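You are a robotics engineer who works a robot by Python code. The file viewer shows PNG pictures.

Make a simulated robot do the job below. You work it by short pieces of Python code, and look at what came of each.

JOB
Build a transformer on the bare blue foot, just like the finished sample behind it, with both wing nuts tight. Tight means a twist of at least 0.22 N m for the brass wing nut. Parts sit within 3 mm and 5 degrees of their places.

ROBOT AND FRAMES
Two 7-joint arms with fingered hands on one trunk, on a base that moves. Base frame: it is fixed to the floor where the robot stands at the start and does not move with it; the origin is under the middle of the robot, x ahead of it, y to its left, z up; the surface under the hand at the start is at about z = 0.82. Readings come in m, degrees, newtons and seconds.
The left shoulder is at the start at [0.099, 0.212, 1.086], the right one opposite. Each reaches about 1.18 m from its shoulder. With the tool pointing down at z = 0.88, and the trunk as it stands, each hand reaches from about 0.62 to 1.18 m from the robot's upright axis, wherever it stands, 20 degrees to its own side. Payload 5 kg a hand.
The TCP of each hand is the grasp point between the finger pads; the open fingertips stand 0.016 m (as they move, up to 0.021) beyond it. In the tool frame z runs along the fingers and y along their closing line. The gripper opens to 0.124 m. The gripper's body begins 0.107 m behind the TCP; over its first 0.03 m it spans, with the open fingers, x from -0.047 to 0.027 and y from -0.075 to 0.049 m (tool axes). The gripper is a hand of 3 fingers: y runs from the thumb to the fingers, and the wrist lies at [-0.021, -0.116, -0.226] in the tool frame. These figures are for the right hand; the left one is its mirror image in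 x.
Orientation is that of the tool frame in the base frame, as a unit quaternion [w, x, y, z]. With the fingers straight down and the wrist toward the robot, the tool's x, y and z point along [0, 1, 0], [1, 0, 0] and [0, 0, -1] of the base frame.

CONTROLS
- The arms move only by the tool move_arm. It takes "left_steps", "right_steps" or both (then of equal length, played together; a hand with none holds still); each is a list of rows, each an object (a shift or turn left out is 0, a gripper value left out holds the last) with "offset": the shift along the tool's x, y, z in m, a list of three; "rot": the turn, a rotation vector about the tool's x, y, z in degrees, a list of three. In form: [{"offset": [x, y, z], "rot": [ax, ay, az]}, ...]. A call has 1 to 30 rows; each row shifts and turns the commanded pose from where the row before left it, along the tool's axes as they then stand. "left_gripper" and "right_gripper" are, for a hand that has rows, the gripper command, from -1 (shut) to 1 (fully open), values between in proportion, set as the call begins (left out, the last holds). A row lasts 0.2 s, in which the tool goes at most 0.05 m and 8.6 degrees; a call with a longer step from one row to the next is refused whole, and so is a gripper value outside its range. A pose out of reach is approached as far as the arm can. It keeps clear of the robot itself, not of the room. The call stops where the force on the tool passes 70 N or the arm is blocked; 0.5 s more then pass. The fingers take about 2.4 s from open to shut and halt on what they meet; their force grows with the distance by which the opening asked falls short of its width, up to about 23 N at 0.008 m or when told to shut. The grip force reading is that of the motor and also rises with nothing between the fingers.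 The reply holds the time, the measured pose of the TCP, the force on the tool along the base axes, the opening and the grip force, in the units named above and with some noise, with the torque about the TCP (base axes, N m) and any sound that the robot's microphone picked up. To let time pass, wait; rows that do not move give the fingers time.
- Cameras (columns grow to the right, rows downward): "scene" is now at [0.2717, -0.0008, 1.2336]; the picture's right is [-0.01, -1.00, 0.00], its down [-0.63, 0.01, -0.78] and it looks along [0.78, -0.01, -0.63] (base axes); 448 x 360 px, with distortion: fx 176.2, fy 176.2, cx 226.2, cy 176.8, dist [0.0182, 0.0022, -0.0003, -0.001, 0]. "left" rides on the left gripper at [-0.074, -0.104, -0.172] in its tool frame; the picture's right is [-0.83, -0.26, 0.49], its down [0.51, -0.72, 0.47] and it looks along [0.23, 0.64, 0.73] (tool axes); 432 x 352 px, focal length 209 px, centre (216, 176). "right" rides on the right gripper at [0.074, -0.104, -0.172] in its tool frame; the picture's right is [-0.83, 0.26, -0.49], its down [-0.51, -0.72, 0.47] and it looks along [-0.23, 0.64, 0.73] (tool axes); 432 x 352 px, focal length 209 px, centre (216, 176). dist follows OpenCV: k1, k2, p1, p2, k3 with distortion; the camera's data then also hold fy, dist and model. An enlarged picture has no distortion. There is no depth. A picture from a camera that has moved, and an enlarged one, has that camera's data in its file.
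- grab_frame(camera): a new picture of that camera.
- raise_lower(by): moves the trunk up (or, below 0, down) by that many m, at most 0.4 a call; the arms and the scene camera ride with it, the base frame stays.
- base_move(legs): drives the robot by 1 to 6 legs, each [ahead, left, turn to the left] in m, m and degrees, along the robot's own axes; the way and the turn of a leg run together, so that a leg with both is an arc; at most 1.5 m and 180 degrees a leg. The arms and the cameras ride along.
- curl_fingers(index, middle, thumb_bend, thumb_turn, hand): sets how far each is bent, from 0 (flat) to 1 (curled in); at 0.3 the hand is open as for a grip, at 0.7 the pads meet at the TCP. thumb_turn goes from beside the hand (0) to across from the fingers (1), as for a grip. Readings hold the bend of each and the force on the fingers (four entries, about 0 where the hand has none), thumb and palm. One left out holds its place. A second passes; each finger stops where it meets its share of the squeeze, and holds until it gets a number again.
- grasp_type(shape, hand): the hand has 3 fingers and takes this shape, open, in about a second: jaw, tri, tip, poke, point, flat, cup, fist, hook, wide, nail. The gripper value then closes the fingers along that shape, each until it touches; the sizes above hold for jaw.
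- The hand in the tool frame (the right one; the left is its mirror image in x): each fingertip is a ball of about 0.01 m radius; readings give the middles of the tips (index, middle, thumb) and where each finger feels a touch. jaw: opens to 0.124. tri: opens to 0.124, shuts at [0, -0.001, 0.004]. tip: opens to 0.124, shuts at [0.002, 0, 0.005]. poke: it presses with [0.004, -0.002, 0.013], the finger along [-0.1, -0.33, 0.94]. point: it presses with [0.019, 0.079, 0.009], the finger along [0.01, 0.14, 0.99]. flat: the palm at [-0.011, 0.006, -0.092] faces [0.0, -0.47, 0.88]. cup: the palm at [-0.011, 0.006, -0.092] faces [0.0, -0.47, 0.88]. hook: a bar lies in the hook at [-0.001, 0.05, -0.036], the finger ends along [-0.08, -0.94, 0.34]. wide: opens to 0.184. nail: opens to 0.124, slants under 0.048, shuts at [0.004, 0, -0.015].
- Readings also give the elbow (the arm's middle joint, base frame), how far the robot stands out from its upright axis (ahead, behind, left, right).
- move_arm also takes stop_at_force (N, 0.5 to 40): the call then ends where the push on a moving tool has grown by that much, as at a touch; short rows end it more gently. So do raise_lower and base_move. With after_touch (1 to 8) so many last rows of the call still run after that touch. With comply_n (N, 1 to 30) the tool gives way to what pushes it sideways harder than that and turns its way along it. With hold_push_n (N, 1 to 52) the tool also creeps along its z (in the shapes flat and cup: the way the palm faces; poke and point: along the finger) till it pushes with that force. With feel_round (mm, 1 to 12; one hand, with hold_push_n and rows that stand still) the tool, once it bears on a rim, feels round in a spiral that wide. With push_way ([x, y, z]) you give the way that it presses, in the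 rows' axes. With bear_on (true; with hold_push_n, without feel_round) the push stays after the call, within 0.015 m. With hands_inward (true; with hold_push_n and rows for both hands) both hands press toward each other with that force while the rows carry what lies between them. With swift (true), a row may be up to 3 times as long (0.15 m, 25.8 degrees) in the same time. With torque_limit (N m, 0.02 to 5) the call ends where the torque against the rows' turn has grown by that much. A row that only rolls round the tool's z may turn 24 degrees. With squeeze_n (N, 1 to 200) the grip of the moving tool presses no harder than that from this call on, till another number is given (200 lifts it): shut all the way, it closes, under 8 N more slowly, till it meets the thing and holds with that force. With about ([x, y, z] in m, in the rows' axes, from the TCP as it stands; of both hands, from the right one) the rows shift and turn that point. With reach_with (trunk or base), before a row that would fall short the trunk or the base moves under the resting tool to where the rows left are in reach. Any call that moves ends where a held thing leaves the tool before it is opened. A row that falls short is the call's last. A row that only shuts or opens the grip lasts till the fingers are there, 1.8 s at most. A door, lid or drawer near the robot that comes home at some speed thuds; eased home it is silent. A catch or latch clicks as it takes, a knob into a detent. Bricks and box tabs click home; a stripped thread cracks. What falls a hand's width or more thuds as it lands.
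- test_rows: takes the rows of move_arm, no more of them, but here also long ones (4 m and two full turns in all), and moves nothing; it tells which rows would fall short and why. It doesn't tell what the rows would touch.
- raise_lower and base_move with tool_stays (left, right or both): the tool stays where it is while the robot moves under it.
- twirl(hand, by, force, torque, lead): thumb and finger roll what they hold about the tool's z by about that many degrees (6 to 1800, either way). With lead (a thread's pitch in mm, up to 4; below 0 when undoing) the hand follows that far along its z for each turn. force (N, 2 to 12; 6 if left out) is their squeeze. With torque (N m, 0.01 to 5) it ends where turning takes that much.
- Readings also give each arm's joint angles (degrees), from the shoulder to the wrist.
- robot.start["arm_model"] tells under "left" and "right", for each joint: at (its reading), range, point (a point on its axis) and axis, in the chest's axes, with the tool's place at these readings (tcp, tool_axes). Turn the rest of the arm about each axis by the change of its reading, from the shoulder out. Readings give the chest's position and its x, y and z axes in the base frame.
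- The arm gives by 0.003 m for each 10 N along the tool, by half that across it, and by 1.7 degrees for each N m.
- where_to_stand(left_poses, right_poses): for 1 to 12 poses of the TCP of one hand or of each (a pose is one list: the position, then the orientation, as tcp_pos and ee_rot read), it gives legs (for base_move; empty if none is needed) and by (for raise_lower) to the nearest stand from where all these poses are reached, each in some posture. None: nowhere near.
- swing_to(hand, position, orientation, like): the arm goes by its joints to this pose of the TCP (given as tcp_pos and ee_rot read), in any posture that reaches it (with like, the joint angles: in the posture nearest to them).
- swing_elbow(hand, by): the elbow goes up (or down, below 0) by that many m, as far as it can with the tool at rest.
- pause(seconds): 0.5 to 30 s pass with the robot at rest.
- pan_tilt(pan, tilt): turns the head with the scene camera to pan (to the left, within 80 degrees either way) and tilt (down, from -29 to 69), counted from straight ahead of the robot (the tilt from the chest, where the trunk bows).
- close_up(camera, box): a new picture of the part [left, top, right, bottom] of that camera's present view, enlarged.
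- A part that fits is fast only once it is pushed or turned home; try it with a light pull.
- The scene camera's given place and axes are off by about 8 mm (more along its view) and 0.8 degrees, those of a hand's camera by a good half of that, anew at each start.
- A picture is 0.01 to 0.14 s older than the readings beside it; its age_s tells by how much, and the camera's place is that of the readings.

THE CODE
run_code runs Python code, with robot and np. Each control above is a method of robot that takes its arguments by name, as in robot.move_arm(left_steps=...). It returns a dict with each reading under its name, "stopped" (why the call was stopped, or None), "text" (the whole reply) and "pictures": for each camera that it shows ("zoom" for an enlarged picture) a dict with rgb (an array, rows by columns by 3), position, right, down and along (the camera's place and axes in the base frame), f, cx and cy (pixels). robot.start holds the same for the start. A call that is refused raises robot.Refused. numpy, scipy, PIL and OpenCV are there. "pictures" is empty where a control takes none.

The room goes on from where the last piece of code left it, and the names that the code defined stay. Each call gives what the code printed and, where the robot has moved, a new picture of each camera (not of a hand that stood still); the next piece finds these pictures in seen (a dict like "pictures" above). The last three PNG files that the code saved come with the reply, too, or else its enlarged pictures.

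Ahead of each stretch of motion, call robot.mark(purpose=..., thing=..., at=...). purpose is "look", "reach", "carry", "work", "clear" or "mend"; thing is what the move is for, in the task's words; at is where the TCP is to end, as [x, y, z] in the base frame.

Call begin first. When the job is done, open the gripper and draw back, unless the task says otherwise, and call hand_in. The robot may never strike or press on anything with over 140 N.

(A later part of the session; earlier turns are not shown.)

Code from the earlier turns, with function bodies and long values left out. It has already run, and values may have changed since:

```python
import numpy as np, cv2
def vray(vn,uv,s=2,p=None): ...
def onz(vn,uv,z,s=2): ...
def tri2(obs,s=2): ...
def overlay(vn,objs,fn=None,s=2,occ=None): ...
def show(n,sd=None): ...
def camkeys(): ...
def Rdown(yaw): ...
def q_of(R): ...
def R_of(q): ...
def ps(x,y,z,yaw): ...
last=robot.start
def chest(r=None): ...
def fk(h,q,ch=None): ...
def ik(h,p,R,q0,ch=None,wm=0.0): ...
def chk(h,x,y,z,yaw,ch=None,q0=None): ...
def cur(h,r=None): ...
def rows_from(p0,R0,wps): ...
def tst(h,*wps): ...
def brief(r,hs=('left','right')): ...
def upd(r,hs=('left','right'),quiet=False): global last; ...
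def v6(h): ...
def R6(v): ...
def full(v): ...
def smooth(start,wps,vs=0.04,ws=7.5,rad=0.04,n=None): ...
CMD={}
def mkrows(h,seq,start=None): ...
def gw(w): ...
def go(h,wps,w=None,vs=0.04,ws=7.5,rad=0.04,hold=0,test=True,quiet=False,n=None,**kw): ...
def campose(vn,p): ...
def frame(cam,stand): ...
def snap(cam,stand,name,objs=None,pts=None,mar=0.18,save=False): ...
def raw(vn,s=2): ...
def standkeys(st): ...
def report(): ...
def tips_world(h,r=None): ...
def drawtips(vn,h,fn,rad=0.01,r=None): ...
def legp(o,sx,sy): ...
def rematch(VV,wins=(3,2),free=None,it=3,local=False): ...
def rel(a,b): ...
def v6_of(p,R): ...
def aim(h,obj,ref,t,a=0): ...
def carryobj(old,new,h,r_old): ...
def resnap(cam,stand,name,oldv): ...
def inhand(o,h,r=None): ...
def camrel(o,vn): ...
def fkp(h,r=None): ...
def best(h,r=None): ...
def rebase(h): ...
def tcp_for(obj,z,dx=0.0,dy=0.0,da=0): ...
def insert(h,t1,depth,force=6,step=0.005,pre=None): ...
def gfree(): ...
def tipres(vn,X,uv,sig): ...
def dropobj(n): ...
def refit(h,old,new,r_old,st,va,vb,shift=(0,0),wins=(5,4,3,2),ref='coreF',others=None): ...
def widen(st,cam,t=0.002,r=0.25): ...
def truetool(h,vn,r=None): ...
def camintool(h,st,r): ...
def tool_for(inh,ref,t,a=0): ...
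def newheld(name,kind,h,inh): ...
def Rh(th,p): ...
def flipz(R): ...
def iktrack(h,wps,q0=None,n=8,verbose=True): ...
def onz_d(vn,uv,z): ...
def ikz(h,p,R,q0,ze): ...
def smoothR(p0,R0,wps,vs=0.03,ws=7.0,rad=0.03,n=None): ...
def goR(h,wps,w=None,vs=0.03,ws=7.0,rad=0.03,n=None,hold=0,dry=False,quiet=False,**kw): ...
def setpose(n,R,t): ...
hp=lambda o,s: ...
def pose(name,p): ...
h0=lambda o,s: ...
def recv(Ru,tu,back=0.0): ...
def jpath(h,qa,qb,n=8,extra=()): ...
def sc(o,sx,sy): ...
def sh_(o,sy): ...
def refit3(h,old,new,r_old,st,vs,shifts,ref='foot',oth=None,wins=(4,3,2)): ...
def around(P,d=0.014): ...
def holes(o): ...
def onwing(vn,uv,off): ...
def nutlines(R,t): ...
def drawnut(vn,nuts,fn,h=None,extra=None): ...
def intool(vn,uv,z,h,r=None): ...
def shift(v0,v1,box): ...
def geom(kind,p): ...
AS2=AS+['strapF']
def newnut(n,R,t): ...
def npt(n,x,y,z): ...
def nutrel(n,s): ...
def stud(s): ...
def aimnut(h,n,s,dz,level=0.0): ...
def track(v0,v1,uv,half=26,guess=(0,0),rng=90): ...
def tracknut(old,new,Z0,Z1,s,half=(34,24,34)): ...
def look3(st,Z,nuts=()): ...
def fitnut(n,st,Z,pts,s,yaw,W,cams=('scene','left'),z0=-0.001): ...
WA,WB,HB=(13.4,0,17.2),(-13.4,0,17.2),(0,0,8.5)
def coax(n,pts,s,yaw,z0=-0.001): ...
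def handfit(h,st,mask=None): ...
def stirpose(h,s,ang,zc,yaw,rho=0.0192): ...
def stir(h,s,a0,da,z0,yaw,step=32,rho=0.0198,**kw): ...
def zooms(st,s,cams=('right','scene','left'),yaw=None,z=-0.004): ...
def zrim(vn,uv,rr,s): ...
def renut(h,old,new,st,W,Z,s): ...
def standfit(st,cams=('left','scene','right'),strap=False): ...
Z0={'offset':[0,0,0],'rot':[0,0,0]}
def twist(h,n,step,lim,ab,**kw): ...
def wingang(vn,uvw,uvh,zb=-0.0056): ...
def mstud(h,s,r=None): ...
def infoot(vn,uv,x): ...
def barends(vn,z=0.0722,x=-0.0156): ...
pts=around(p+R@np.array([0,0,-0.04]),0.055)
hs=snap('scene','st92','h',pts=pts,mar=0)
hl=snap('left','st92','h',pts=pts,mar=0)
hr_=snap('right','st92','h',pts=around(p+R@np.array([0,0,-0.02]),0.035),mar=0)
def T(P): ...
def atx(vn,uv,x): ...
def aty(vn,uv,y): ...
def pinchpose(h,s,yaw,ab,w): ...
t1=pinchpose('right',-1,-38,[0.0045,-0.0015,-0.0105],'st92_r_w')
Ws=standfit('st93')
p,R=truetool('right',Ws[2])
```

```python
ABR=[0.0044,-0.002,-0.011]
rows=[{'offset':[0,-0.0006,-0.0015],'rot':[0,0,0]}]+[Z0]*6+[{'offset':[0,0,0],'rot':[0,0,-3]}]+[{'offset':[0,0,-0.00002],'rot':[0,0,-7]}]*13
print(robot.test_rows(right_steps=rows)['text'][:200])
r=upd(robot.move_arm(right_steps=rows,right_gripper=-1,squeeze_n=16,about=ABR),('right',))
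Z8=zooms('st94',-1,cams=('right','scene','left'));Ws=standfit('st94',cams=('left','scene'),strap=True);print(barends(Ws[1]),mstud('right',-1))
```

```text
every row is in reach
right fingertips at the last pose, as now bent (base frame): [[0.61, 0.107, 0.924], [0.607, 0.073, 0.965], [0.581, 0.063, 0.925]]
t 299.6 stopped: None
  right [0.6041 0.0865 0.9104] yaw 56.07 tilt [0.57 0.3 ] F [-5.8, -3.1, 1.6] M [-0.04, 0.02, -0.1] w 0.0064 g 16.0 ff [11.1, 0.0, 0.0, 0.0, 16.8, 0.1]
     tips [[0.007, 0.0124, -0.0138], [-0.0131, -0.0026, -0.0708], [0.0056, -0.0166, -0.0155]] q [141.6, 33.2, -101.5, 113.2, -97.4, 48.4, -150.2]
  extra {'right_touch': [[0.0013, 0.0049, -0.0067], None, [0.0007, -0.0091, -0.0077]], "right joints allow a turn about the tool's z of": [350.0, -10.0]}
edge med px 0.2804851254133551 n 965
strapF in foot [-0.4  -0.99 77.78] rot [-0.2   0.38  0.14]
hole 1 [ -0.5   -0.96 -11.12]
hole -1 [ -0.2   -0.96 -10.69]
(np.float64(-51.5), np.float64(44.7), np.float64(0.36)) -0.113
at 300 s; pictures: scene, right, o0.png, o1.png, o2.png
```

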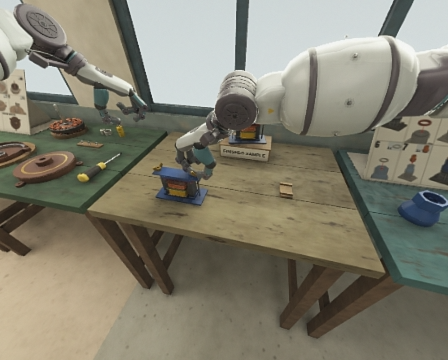

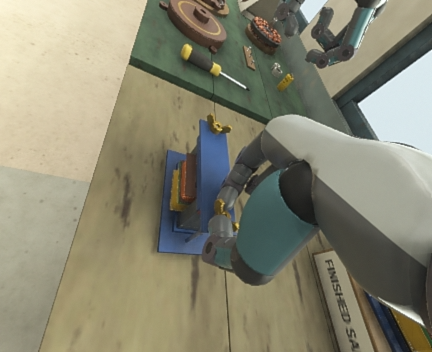

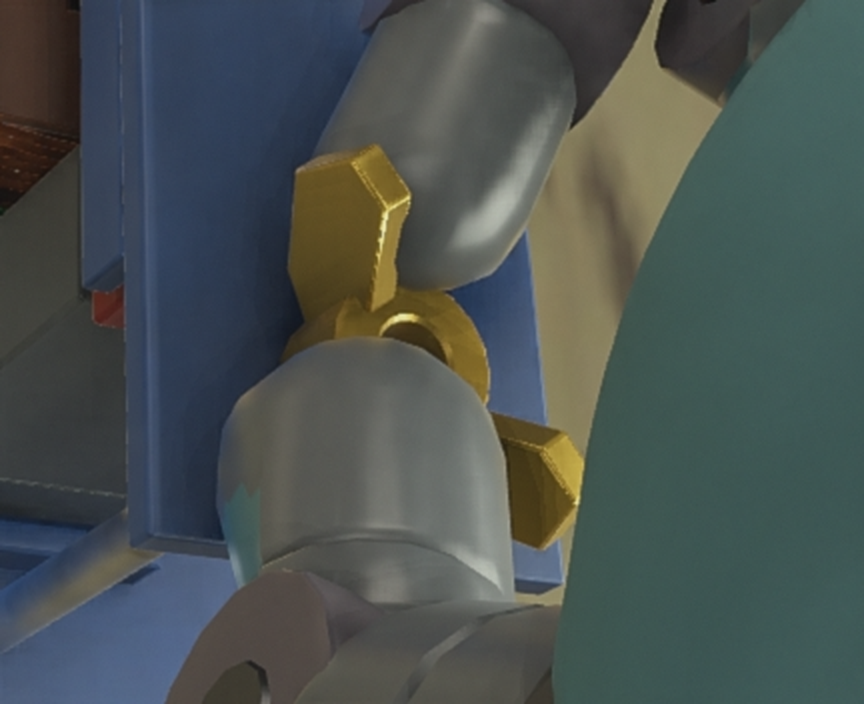

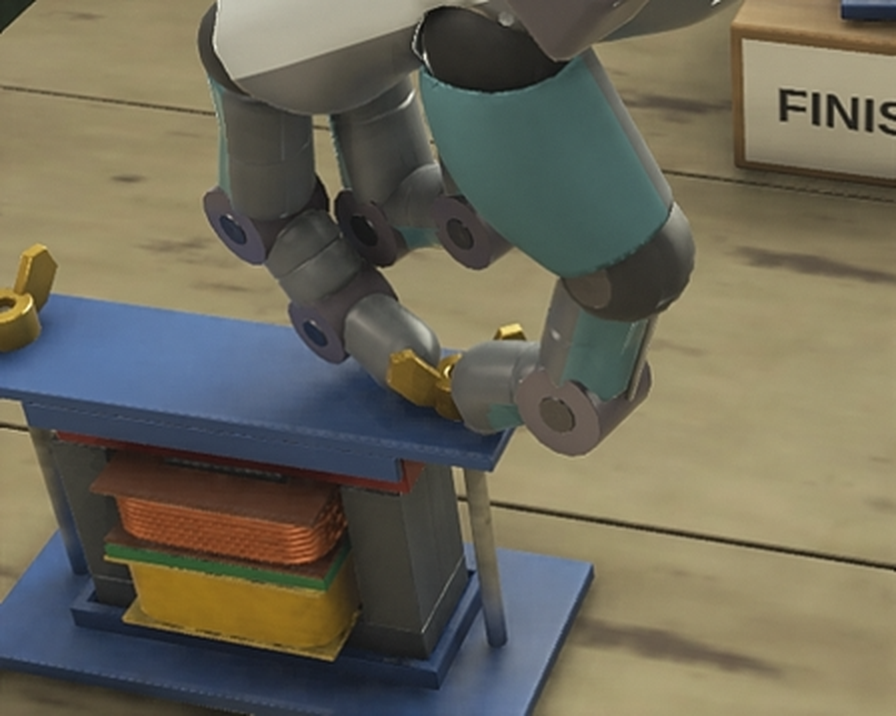

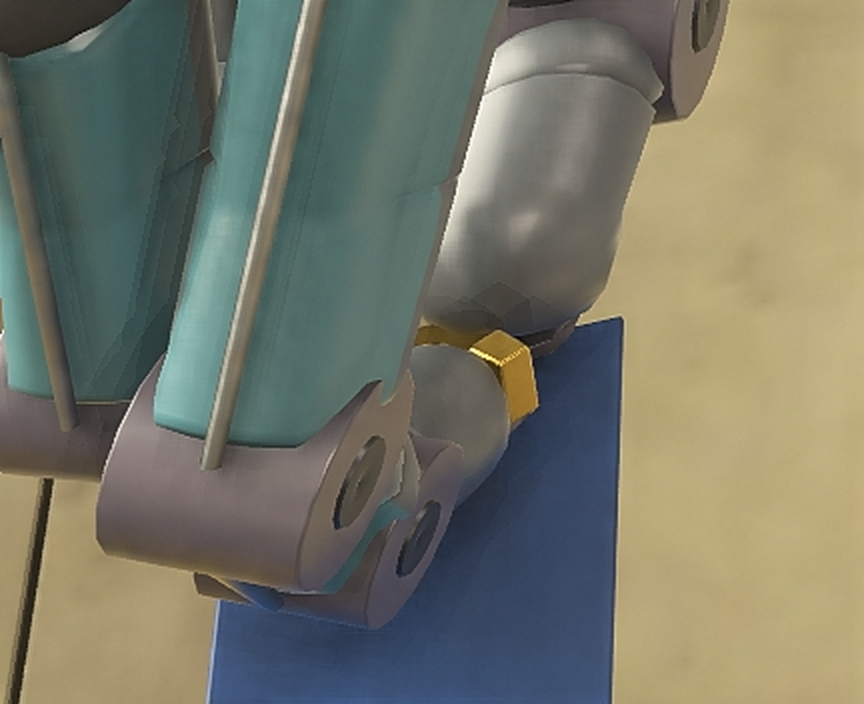

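```python
def ratchet(h,ab,deg,lift=0.004,w=0.044):
    sg=np.sign(deg);n=int(np.ceil((abs(deg)-20)/21));mid=(abs(deg)-20)/n
    rows=[Z0,{'offset':[0,0,-lift/2],'rot':[0,0,0]},{'offset':[0,0,-lift/2],'rot':[0,0,0]},Z0,Z0,Z0]+[{'offset':[0,0,0],'rot':[0,0,float(sg*a_)]} for a_ in [10]+[mid]*n+[10]]
    return upd(robot.move_arm(**{h+'_steps':rows,h+'_gripper':gw(w)},about=ab,squeeze_n=200),(h,))
r=ratchet('right',ABR,186)
Z8=zooms('st95',-1,cams=('right','scene','left'));Ws=standfit('st95');p,R=truetool('right',Ws[2]);print('stud in tool',np.round(R.T@(stud(-1)-p)*1000,1),barends(Ws[1]))
```

```text
t 305.0 stopped: None
  right [0.596  0.0892 0.914 ] yaw -130.13 tilt [ 0.18 -0.19] F [0.0, -0.7, 1.3] M [-0.01, 0.0, -0.02] w 0.0431 g 0.1 ff [0.0, 0.1, 0.1, 0.0, 0.1, 0.0]
     tips [[0.0043, 0.0326, -0.0138], [-0.0132, -0.0052, -0.057], [0.0016, -0.0326, -0.0165]] q [148.1, 2.5, -112.8, 80.2, -51.6, 108.9, 20.1]
  extra {"right joints allow a turn about the tool's z of": [150.0, -200.0]}
edge med px 0.3084389483203511 n 1341
stud in tool [ 5.2 -2.3 -4.6] (np.float64(-51.4), np.float64(44.8), np.float64(0.36))
at 305 s; pictures: scene, right, o0.png, o1.png, o2.png
```

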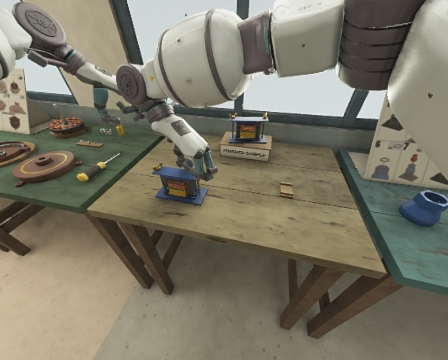

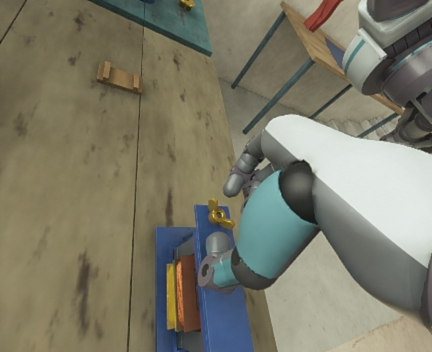

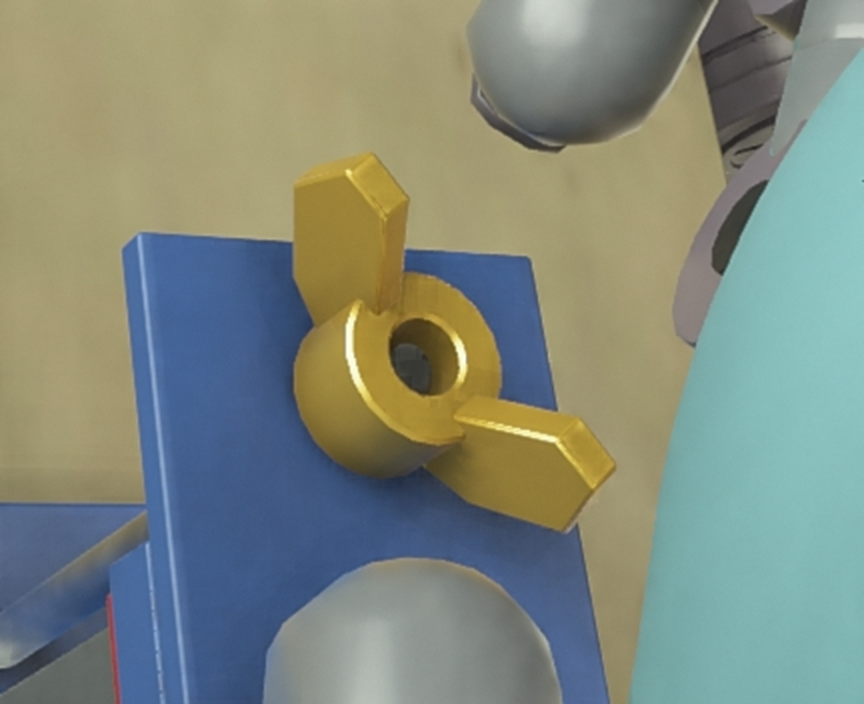

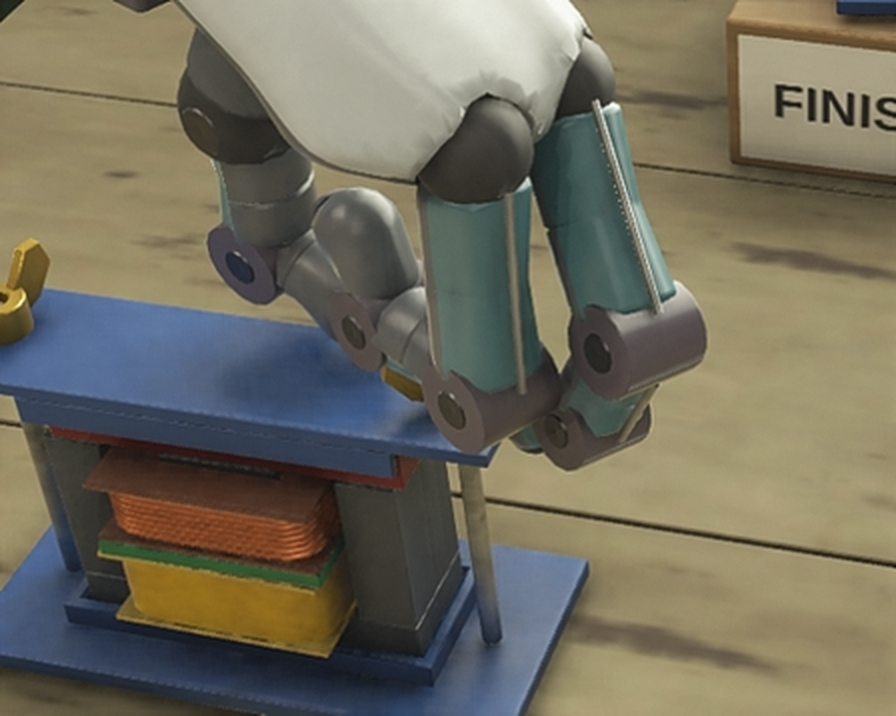

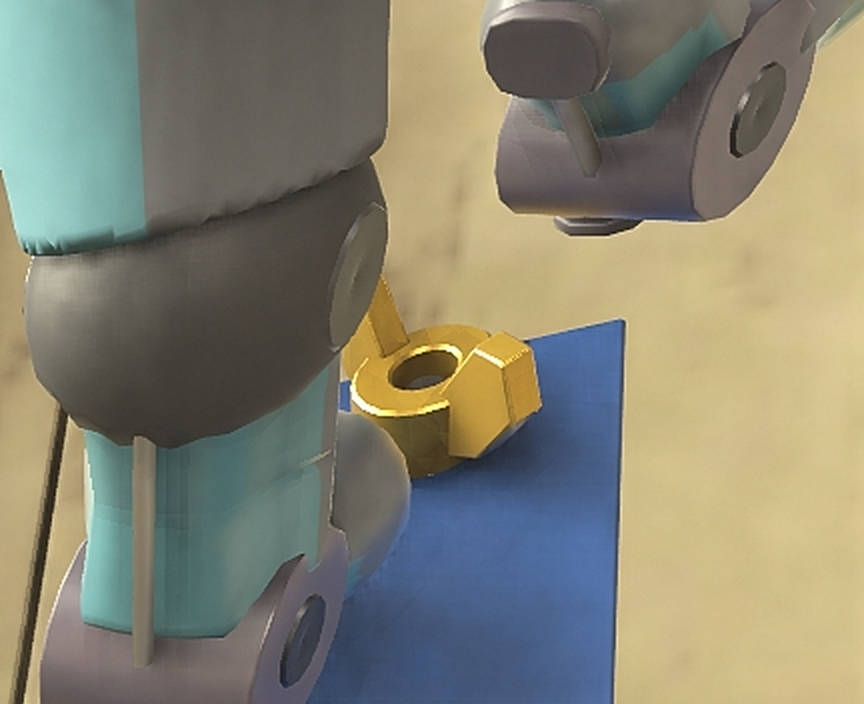

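```python
rows=[{'offset':[0.0007,-0.0003,0.0025],'rot':[0,0,0]},{'offset':[0,0,0.002],'rot':[0,0,0]}]+[Z0]*5+[{'offset':[0,0,0],'rot':[0,0,-3]}]+[{'offset':[0,0,-0.00002],'rot':[0,0,-7]}]*16
r=upd(robot.move_arm(right_steps=rows,right_gripper=-1,squeeze_n=12,about=ABR),('right',))
Z8=zooms('st96',-1,cams=('right','scene','left'));Ws=standfit('st96',strap=True);print(barends(Ws[1]),mstud('right',-1))
p,R=truetool('right',Ws[2]);print('stud in tool',np.round(R.T@(stud(-1)-p)*1000,1))
```

```text
t 310.3 stopped: None
  right [0.6017 0.0839 0.9084] yaw -14.70 tilt [0.57 0.01] F [-0.6, -4.8, 0.4] M [0.02, 0.02, -0.04] w 0.0081 g 9.6 ff [6.3, 0.0, 0.1, 0.0, 6.0, 0.0]
     tips [[0.0056, 0.0127, -0.0138], [-0.0134, -0.0025, -0.0702], [0.0028, -0.0174, -0.017]] q [151.1, 18.5, -108.9, 115.5, -108.6, 83.7, -66.8]
  extra {'right_touch': [[0.005, 0.0065, -0.0107], None, [0.0006, -0.0093, -0.0131]], "right joints allow a turn about the tool's z of": [270.0, -80.0]}
edge med px 0.2967317362047108 n 1437
strapF in foot [-0.23 -0.82 77.99] rot [-0.46  0.44  0.36]
hole 1 [ -0.56  -0.75 -11.2 ]
hole -1 [  0.22  -0.75 -10.21]
(np.float64(-33.2), np.float64(44.9), np.float64(0.36)) -0.044
stud in tool [  1.7  -2.4 -11.4]
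at 310 s; pictures: scene, right, o0.png, o1.png, o2.png
```

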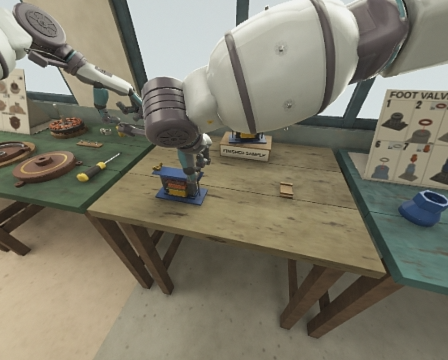

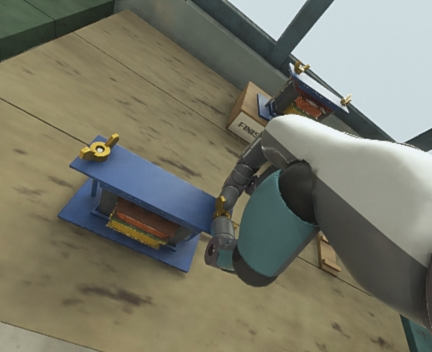

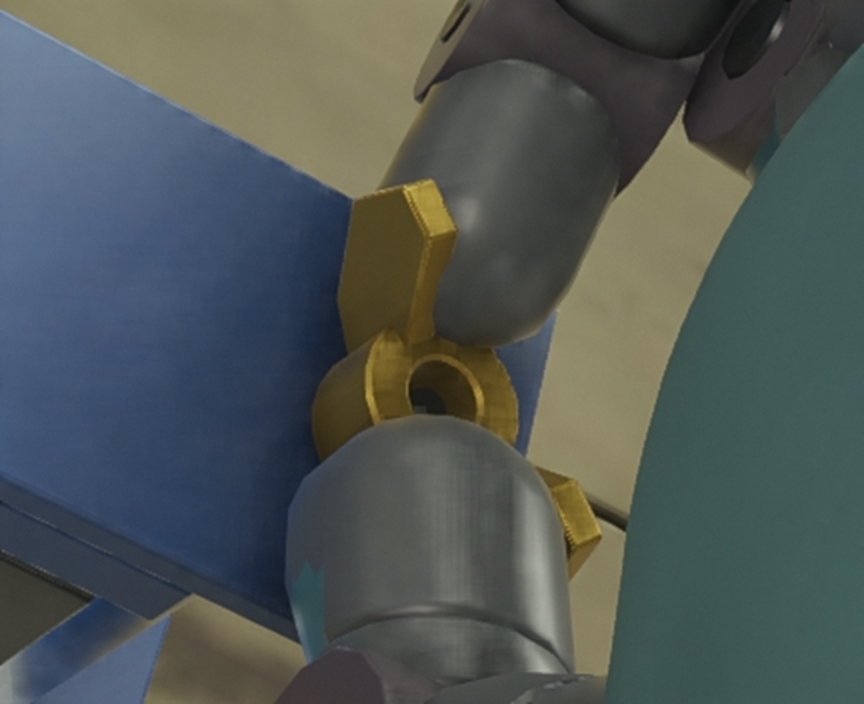

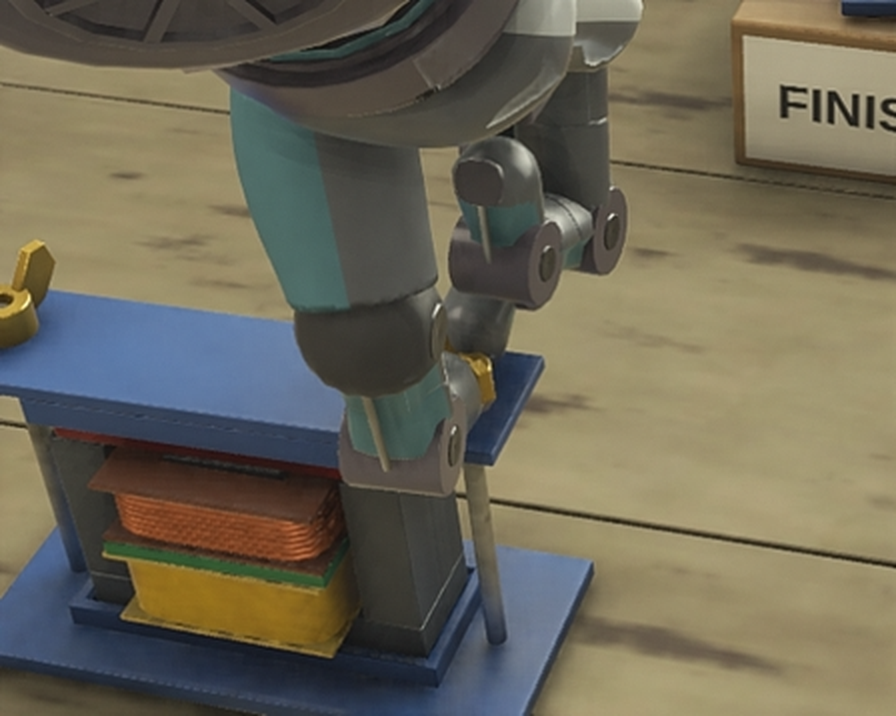

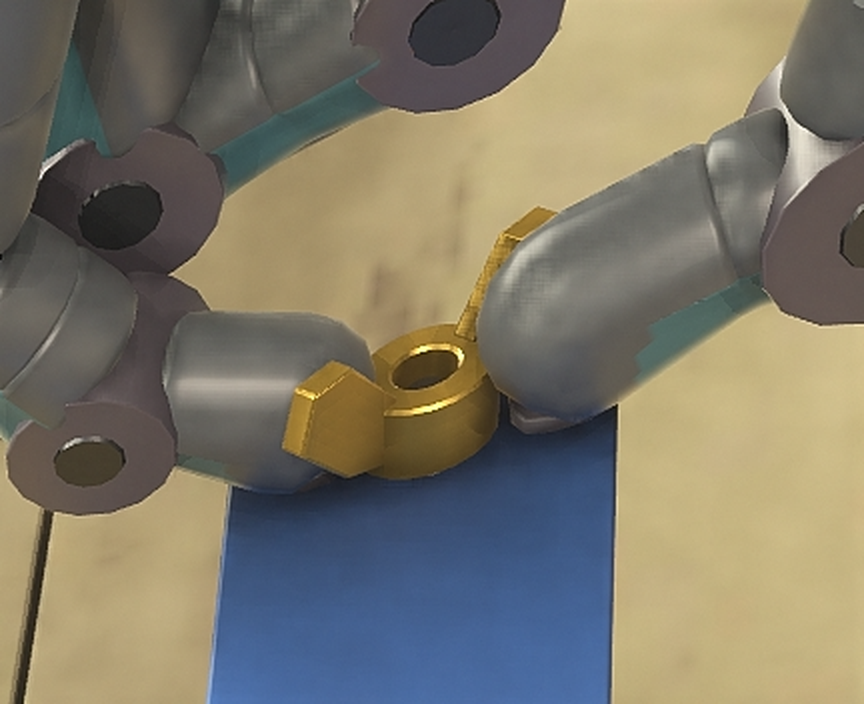

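```python
r=upd(robot.pause(seconds=3),('right',))
Ws=standfit('st97',strap=True);print(barends(Ws[1]),mstud('right',-1))
print(wingang('st96_r_n',(431,208),(445,395)))
A=onz('st96_r_n',(431,208),stud(-1)[2]-0.0053+0.0172);B=onz('st96_r_n',(445,395),stud(-1)[2]-0.0053+0.0085);print(np.degrees(np.arctan2(*(A-B)[1::-1])))
overlay(Ws[0],AS2,'o0');overlay(Ws[1],AS2,'o1');overlay(Ws[2],AS2,'o2')
```

```text
t 313.3 stopped: None
  right [0.6017 0.0841 0.9083] yaw -14.79 tilt [0.54 0.42] F [0.0, -4.1, 1.0] M [0.03, -0.03, -0.04] w 0.0081 g 11.9 ff [10.7, 0.1, 0.1, 0.0, 9.8, 0.0]
     tips [[0.0056, 0.0127, -0.0138], [-0.0134, -0.0025, -0.0702], [0.0028, -0.0174, -0.017]] q [151.1, 18.6, -108.8, 115.5, -108.7, 83.6, -66.7]
  extra {'left_mean force': [0.01, -0.12, 0.0], 'right_mean force': [0.17, -3.56, 1.07], 'right_touch': [[0.0043, 0.0064, -0.0095], None, [-0.0001, -0.01, -0.0116]]}
edge med px 0.2959863895411589 n 1449
strapF in foot [-0.24 -0.76 78.  ] rot [-0.42  0.42  0.36]
hole 1 [ -0.57  -0.71 -11.14]
hole -1 [  0.22  -0.7  -10.24]
(np.float64(-33.5), np.float64(44.8), np.float64(0.36)) -0.042
(30.4, 13.5)
30.486076328180584
at 313 s; pictures: scene, o0.png, o1.png, o2.png
```

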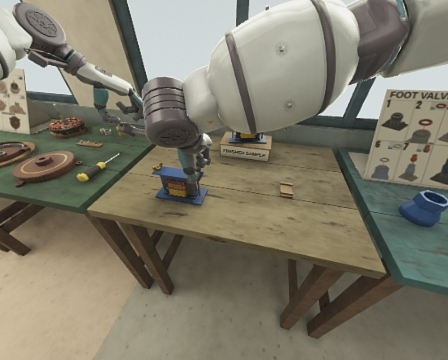

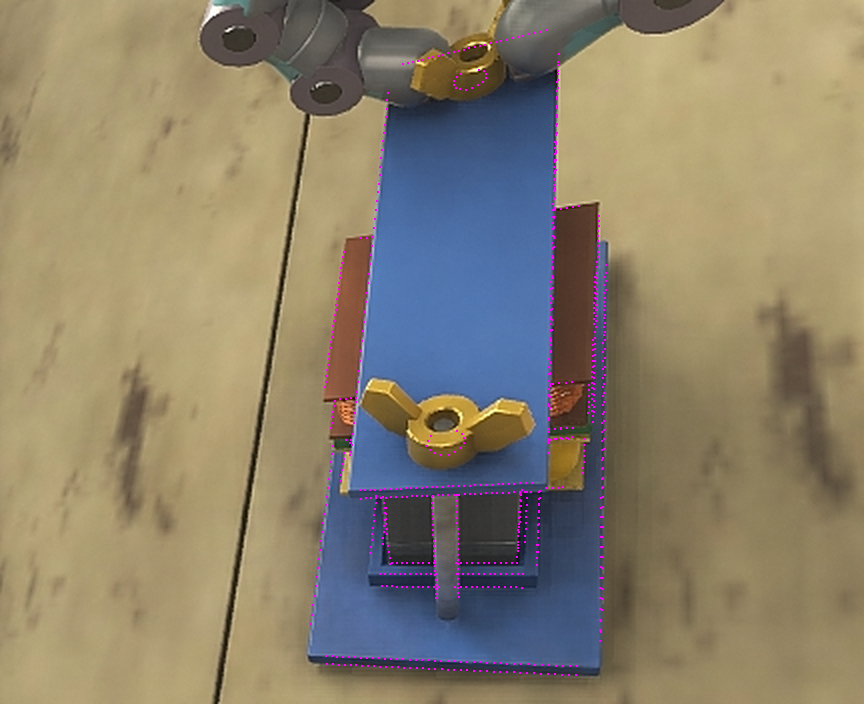

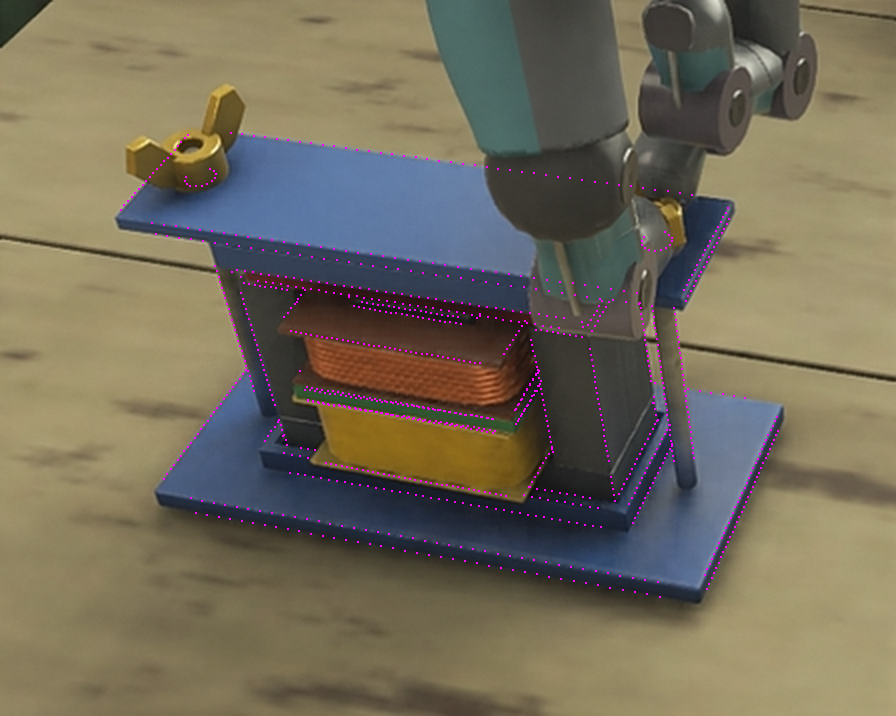

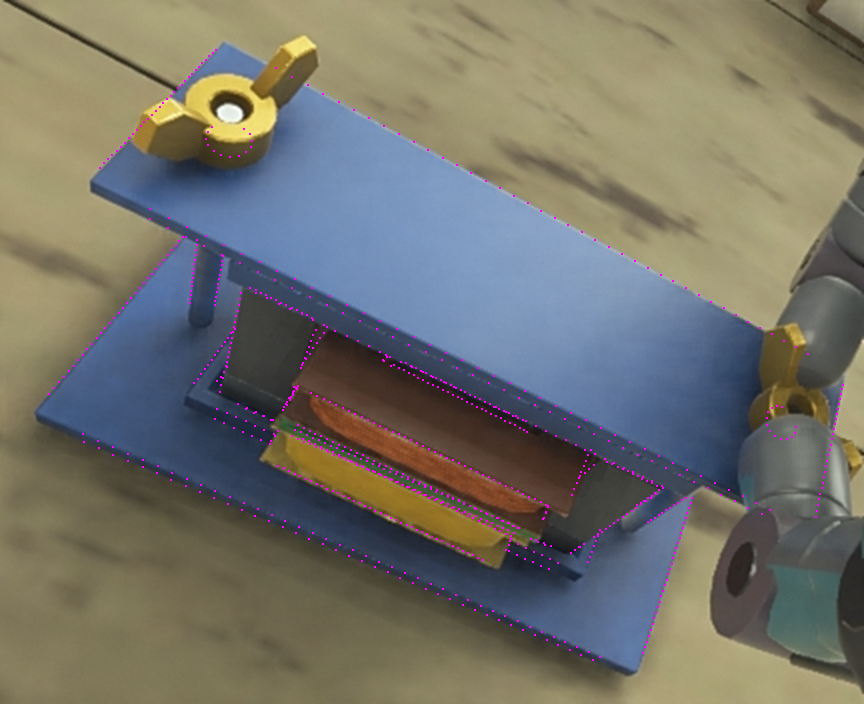

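```python
c=v6('right');c[:3]=best('right');c[1]-=0.001;CMD['right']=c.copy()
robot.mark(purpose='mend',thing='wing nut',at=[0.585,-0.10,0.96])
seq=[c,c]+[c+np.r_[0,0,dz,0,0,0] for dz in (0.006,0.02,0.036)]
for s_ in seq[2:]: s_[4:]=0
r=upd(robot.move_arm(right_steps=mkrows('right',seq),right_gripper=gw(0.026),squeeze_n=200),('right',));CMD['right']=seq[-1].copy()
yawp=-92
g=stud(1)-Rdown(yawp)@np.array([-0.0045,-0.002,0])
robot.mark(purpose='mend',thing='wing nut',at=[float(g[0]),float(g[1]),0.908])
sr=smooth(CMD['right'],[(0.595,0.04,0.962,-13.3),(0.565,-0.10,0.96,-13.3)],0.04,7.5,0.025,10);sr=sr+[sr[-1]]*4
sl=smooth(CMD['left'],[(0.66,0.235,0.975,-87),(g[0],g[1],0.96,yawp),(g[0],g[1],0.934,yawp)],0.04,7.5,0.025,12);sl=[CMD['left']]*2+sl
rl,rr=mkrows('left',sl),mkrows('right',sr);print(robot.test_rows(left_steps=rl,right_steps=rr)['text'][:100])
r=upd(robot.move_arm(left_steps=rl,right_steps=rr,right_gripper=gw(0.011),left_gripper=gw(0.032)));CMD['left']=sl[-1].copy();CMD['right']=sr[-1].copy()
Z7=zooms('st98',1,cams=('left','scene','right'));Ws=standfit('st98',strap=True);p,R=truetool('left',Ws[0]);print('true-cmd',np.round((p-CMD['left'][:3])*1000,1),'stud in tool',np.round(R.T@(stud(1)-p)*1000,1),barends(Ws[1]))
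```

```text
t 315.7 stopped: None
  right [0.6035 0.0866 0.9416] yaw -14.86 tilt [-0.18 -0.14] F [0.6, 0.3, -0.4] M [0.02, -0.03, 0.0] w 0.0268 g 0.1 ff [0.0, 0.1, 0.0, 0.0, 0.0, 0.0]
     tips [[0.004, 0.0231, -0.0136], [-0.0132, -0.0042, -0.0568], [0.0028, -0.0237, -0.0158]] q [153.0, 18.6, -106.6, 114.1, -105.1, 85.2, -69.5]
  extra {"right joints allow a turn about the tool's z of": [270.0, -80.0]}
every row is in reach
left fingertips at the last pose, as now bent (base frame): [[0.629, 0.179, 0.
t 319.1 stopped: None
  left [0.6339 0.2073 0.9338] yaw -92.29 tilt [0.   0.11] F [-0.9, -0.3, -0.2] M [0.02, 0.01, 0.0] w 0.0316 g 0.1 ff [0.0, 0.0, 0.1, 0.1, 0.0, 0.0]
     tips [[-0.0042, 0.0262, -0.015], [0.0129, -0.0047, -0.0576], [-0.0029, -0.0261, -0.0153]] q [147.2, 55.5, -108.7, 99.3, 132.1, -65.0, -58.7]
  right [ 0.5633 -0.0986  0.9598] yaw -13.40 tilt [-0.27 -0.21] F [0.7, 1.0, 1.0] M [0.04, 0.0, 0.01] w 0.0108 g 0.0 ff [0.1, 0.1, 0.0, 0.1, 0.1, 0.0]
     tips [[0.006, 0.0156, -0.0148], [-0.0132, -0.0042, -0.0568], [0.0028, -0.0154, -0.0164]] q [151.0, 44.7, -101.9, 130.3, -109.6, 88.7, -81.2]
  extra {"left joints allow a turn about the tool's z of": [130.0, -220.0], "right joints allow a turn about the tool's z of": [280.0, -70.0]}
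edge med px 0.2329336106119993 n 1129
strapF in foot [-0.02 -0.89 77.75] rot [-0.33  0.53  0.54]
hole 1 [ -0.53  -0.84 -11.3 ]
hole -1 [  0.64  -0.84 -10.58]
true-cmd [-0.1  2.2  0.5] stud in tool [-4.4  0.2 16.3] (np.float64(-51.3), np.float64(44.8), np.float64(0.36))
at 319 s; pictures: scene, right, left, o0.png, o1.png, o2.png
```

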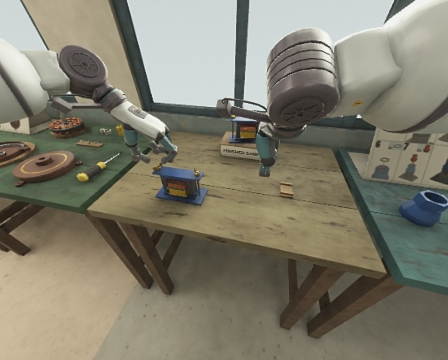

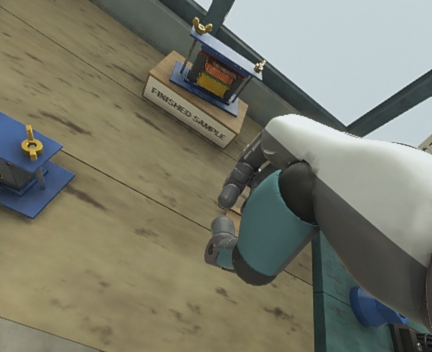

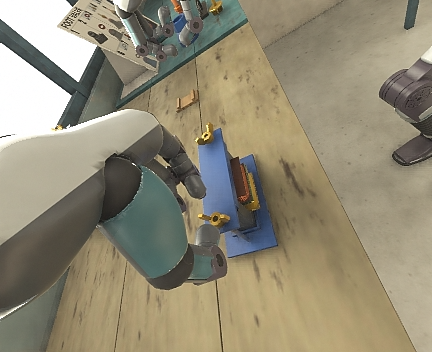

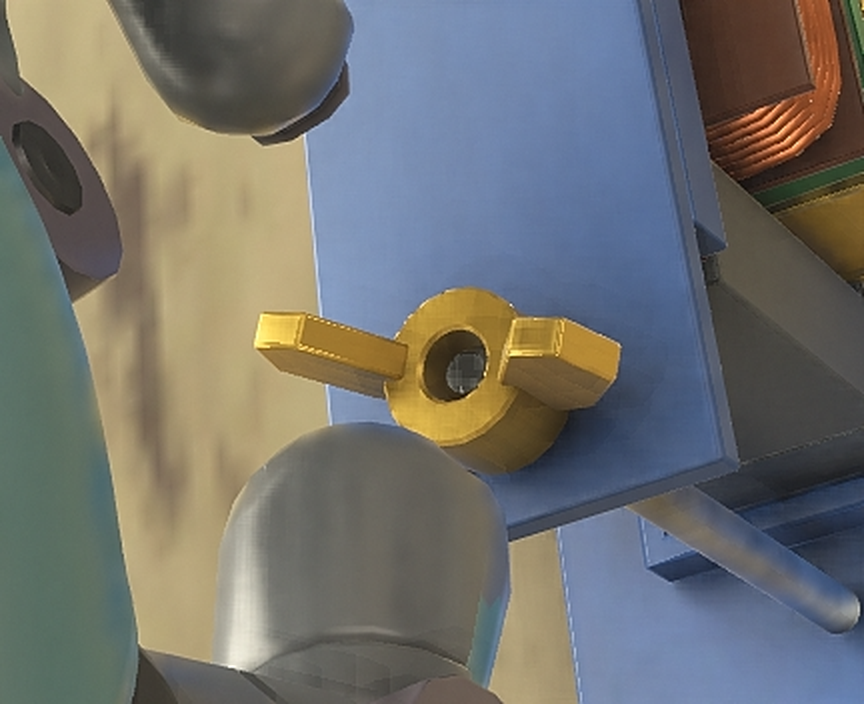

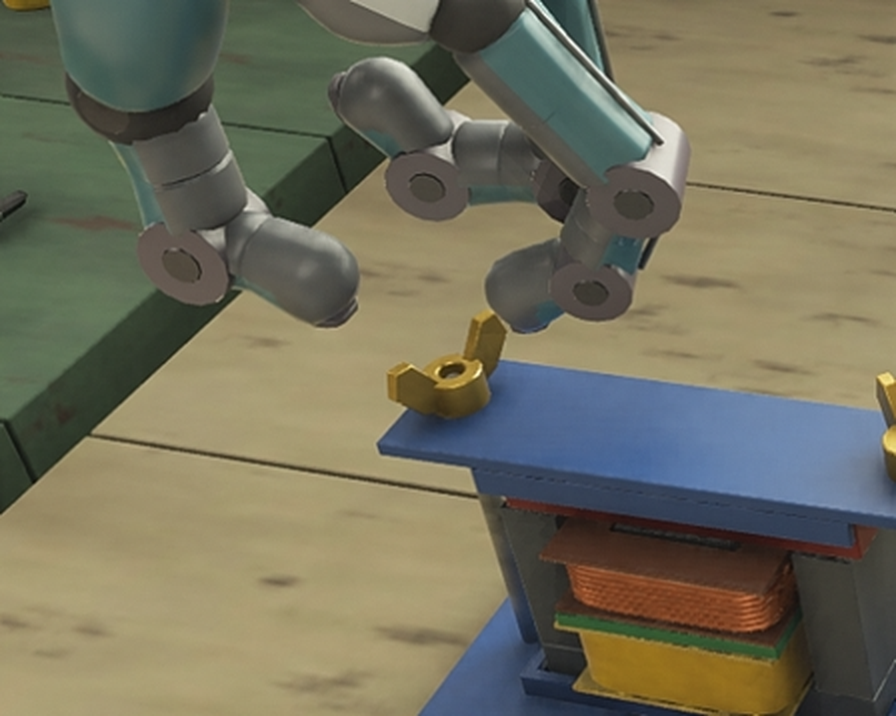

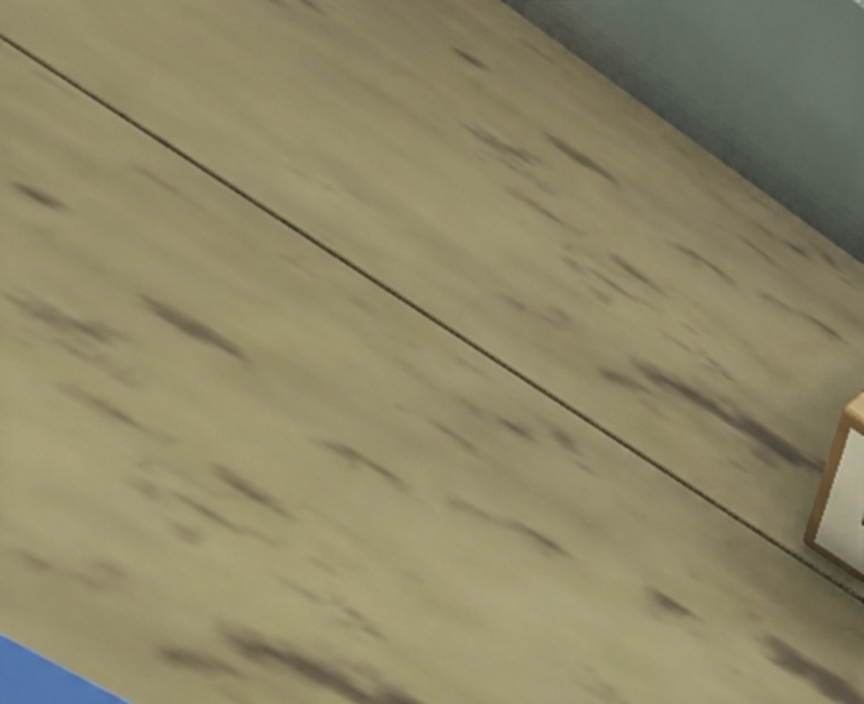

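```python
zy=coax('n98',{Z7[0]:[(WA,(280,331)),(WB,(536,337)),(HB,(456,366))],Z7[1]:[(WA,(484,315)),(WB,(399,368)),(HB,(450,372))]},1,-30,-0.0058)
yawp=round(zy[1]-56);print(yawp)
t1=pinchpose('left',1,yawp,[-0.0045,-0.002,-0.0092],Ws[0]);print(t1,CMD['left'])
r=go('left',[t1+np.r_[0,0,0.016,0,0,0],t1],vs=0.008,ws=7,rad=0.006,stop_at_force=4)
Z8=zooms('st99',1,cams=('left','scene'));Ws=standfit('st99',cams=('left','scene'));p,R=truetool('left',Ws[0]);print('stud in tool',np.round(R.T@(stud(1)-p)*1000,1))
```

```text
n98 z -6.21 yaw -32.2 res [ 0.7  0.7 -0.7  0.6 -3.3 -0.5  0.3  2.3  1.5  1.9  1.6 -0.9]
-88
[  0.6344   0.204    0.9085 -88.       0.       0.    ] [  0.6342   0.2059   0.934  -92.       0.       0.    ]
t 320.8 stopped: None
  left [0.6345 0.2056 0.9066] yaw -88.40 tilt [-0.12  0.11] F [0.2, -1.4, 2.0] M [-0.05, 0.02, -0.03] w 0.0317 g 0.1 ff [2.1, 0.1, 0.0, 0.0, 0.0, 0.1]
     tips [[-0.0038, 0.0256, -0.0149], [0.0129, -0.0047, -0.0576], [-0.0029, -0.0261, -0.0153]] q [145.5, 56.3, -109.3, 100.9, 129.5, -61.1, -55.3]
  extra {'left_touch': [[-0.0089, 0.0199, -0.0034], None, None], "left joints allow a turn about the tool's z of": [140.0, -210.0]}
  cmd-meas mm [-0.1 -1.6  1.9] [ 0.4  -0.11 -0.12]
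edge med px 0.2918365015083159 n 971
stud in tool [ -4.6  -2.8 -11.9]
at 321 s; pictures: scene, left, o0.png, o1.png
```

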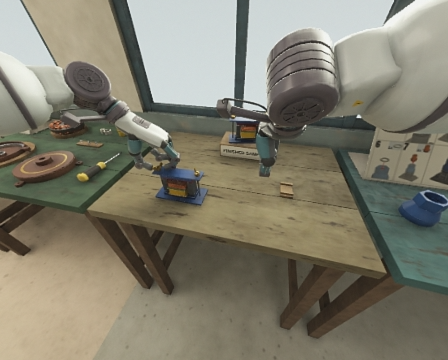

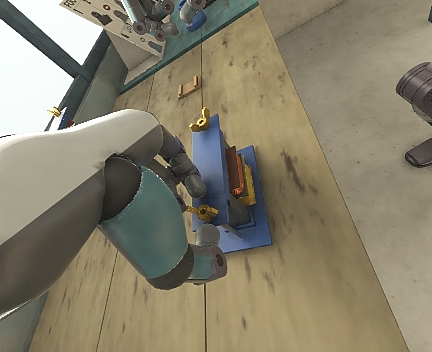

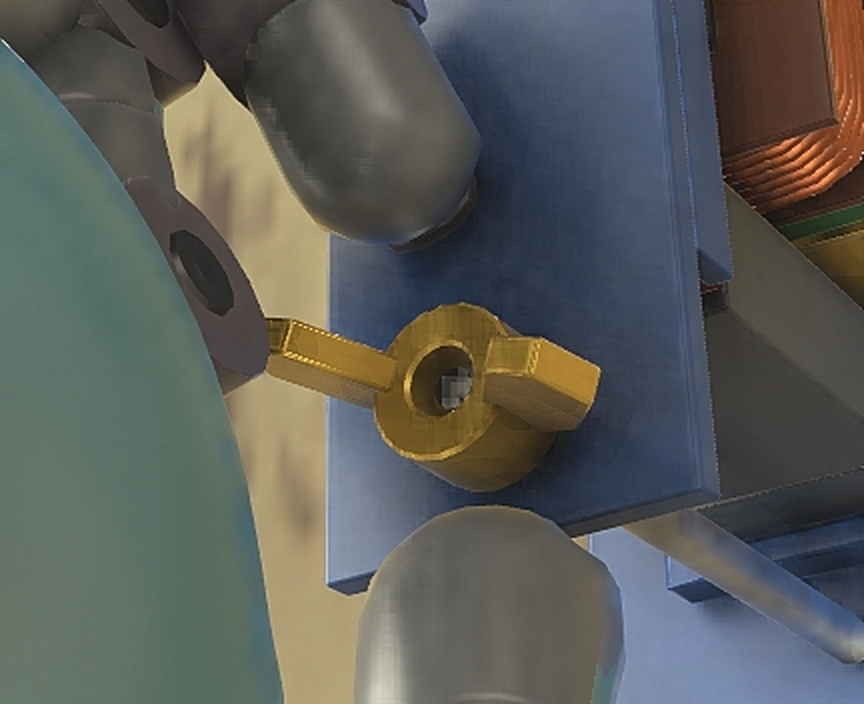

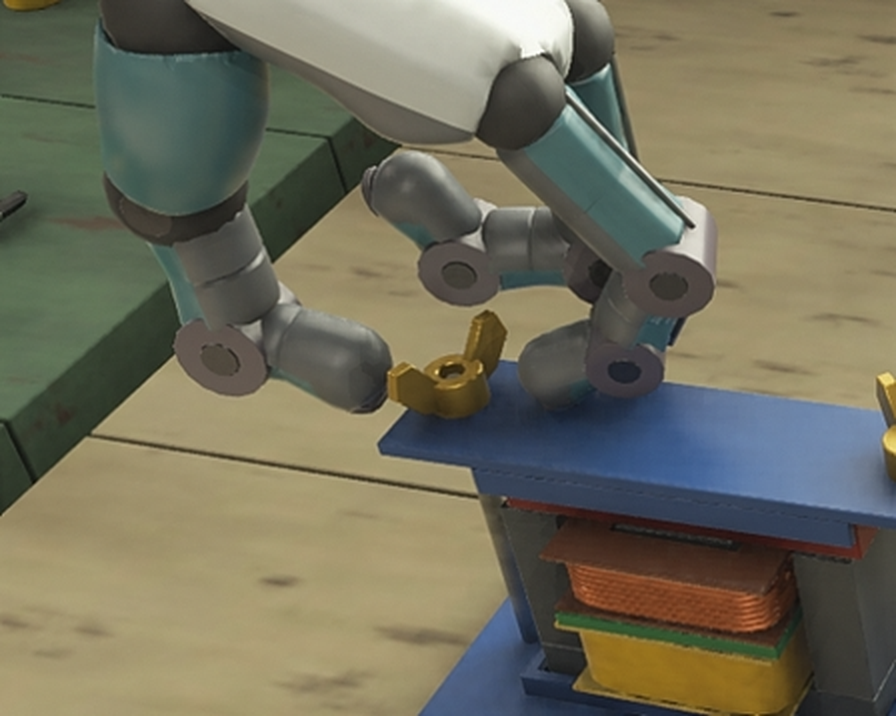

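```python
import inspect
r=upd(robot.pause(seconds=0.5))
print(r['text'])
Zs=zooms('st100',1,cams=('left','scene','right'))
rows=[{'offset':[0,0,0],'rot':[0,0,-20]}]*10
print(robot.test_rows(left_steps=rows)['text'])
```

```text
t 321.3 stopped: None
  left [0.6347 0.2055 0.9063] yaw -88.51 tilt [-0.12  0.11] F [-0.9, 0.2, 1.0] M [0.0, 0.01, -0.01] w 0.0317 g 0.0 ff [1.6, 0.0, 0.1, 0.0, 0.0, 0.0]
     tips [[-0.0038, 0.0256, -0.0149], [0.0129, -0.0047, -0.0576], [-0.0029, -0.0261, -0.0153]] q [145.5, 56.3, -109.3, 100.8, 129.5, -61.1, -55.4]
  right [ 0.5631 -0.0986  0.9597] yaw -13.40 tilt [-0.27 -0.21] F [-0.4, 0.4, -0.1] M [-0.02, 0.0, 0.01] w 0.0108 g 0.1 ff [0.0, 0.1, 0.0, 0.0, 0.0, 0.0]
     tips [[0.006, 0.0156, -0.0148], [-0.0132, -0.0042, -0.0568], [0.0028, -0.0154, -0.0164]] q [151.0, 44.7, -101.9, 130.3, -109.6, 88.7, -81.2]
  extra {'left_mean force': [-0.6, 0.14, 1.62], 'left_touch': [[-0.0089, 0.0201, -0.005], None, None], 'right_mean force': [-0.27, 0.17, 0.23]}
t: 321.3
left_tcp_pos: [0.6347, 0.2055, 0.9063]
left_ee_rot: [-0.001, 1.0, 0.013, -0.001]
left_contact_force: [-0.9, 0.2, 1.0]
left_mean force: [-0.6, 0.14, 1.62]
left_moment: [0.0, 0.01, -0.01]
left_width: 0.0317
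left_gripper_force: 0.0
left_shape: nail
left_bend: [0.71, 0.93, 0.5, 1.0]
left_finger forces: [1.6, 0.0, 0.1, 0.0, 0.0, 0.0]
left_fingertips: [[-0.0038, 0.0256, -0.0149], [0.0129, -0.0047, -0.0576], [-0.0029, -0.0261, -0.0153]]
left_touch: [[-0.0089, 0.0201, -0.005], -, -]
left_joint angles: [145.5, 56.3, -109.3, 100.8, 129.5, -61.1, -55.4]
left_elbow: [0.3042, 0.5902, 1.1658]
right_tcp_pos: [0.5631, -0.0986, 0.9597]
right_ee_rot: [0.0, 0.785, 0.62, -0.003]
right_contact_force: [-0.4, 0.4, -0.1]
right_mean force: [-0.27, 0.17, 0.23]
right_moment: [-0.02, 0.0, 0.01]
right_width: 0.0108
right_gripper_force: 0.1
right_shape: nail
right_bend: [0.74, 0.93, 0.5, 1.0]
right_finger forces: [0.0, 0.1, 0.0, 0.0, 0.0, 0.0]
right_fingertips: [[0.006, 0.0156, -0.0148], [-0.0132, -0.0042, -0.0568], [0.0028, -0.0154, -0.0164]]
right_joint angles: [151.0, 44.7, -101.9, 130.3, -109.6, 88.7, -81.2]
right_elbow: [0.3604, -0.5228, 1.2252]
trunk travel left (down, up): [-0.272, 0.292]
robot x, y, heading: [-0.074, 0.0002, 0.1]
stands out: [0.796, 0.298, 0.681, 0.606]
chest position: [0.0065, -0.0004, 1.0927]
chest axes: [[0.8048, 0.0016, -0.5935], [-0.0019, 1.0, 0.0001], [0.5935, 0.0011, 0.8049]]
head pan, tilt: [-0.5, 38.9]
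every row is in reach
left fingertips at the last pose, as now bent (base frame): [[0.629, 0.231, 0.922], [0.624, 0.197, 0.964], [0.648, 0.181, 0.923]]
at 321 s; pictures: scene, o0.png, o1.png, o2.png
```

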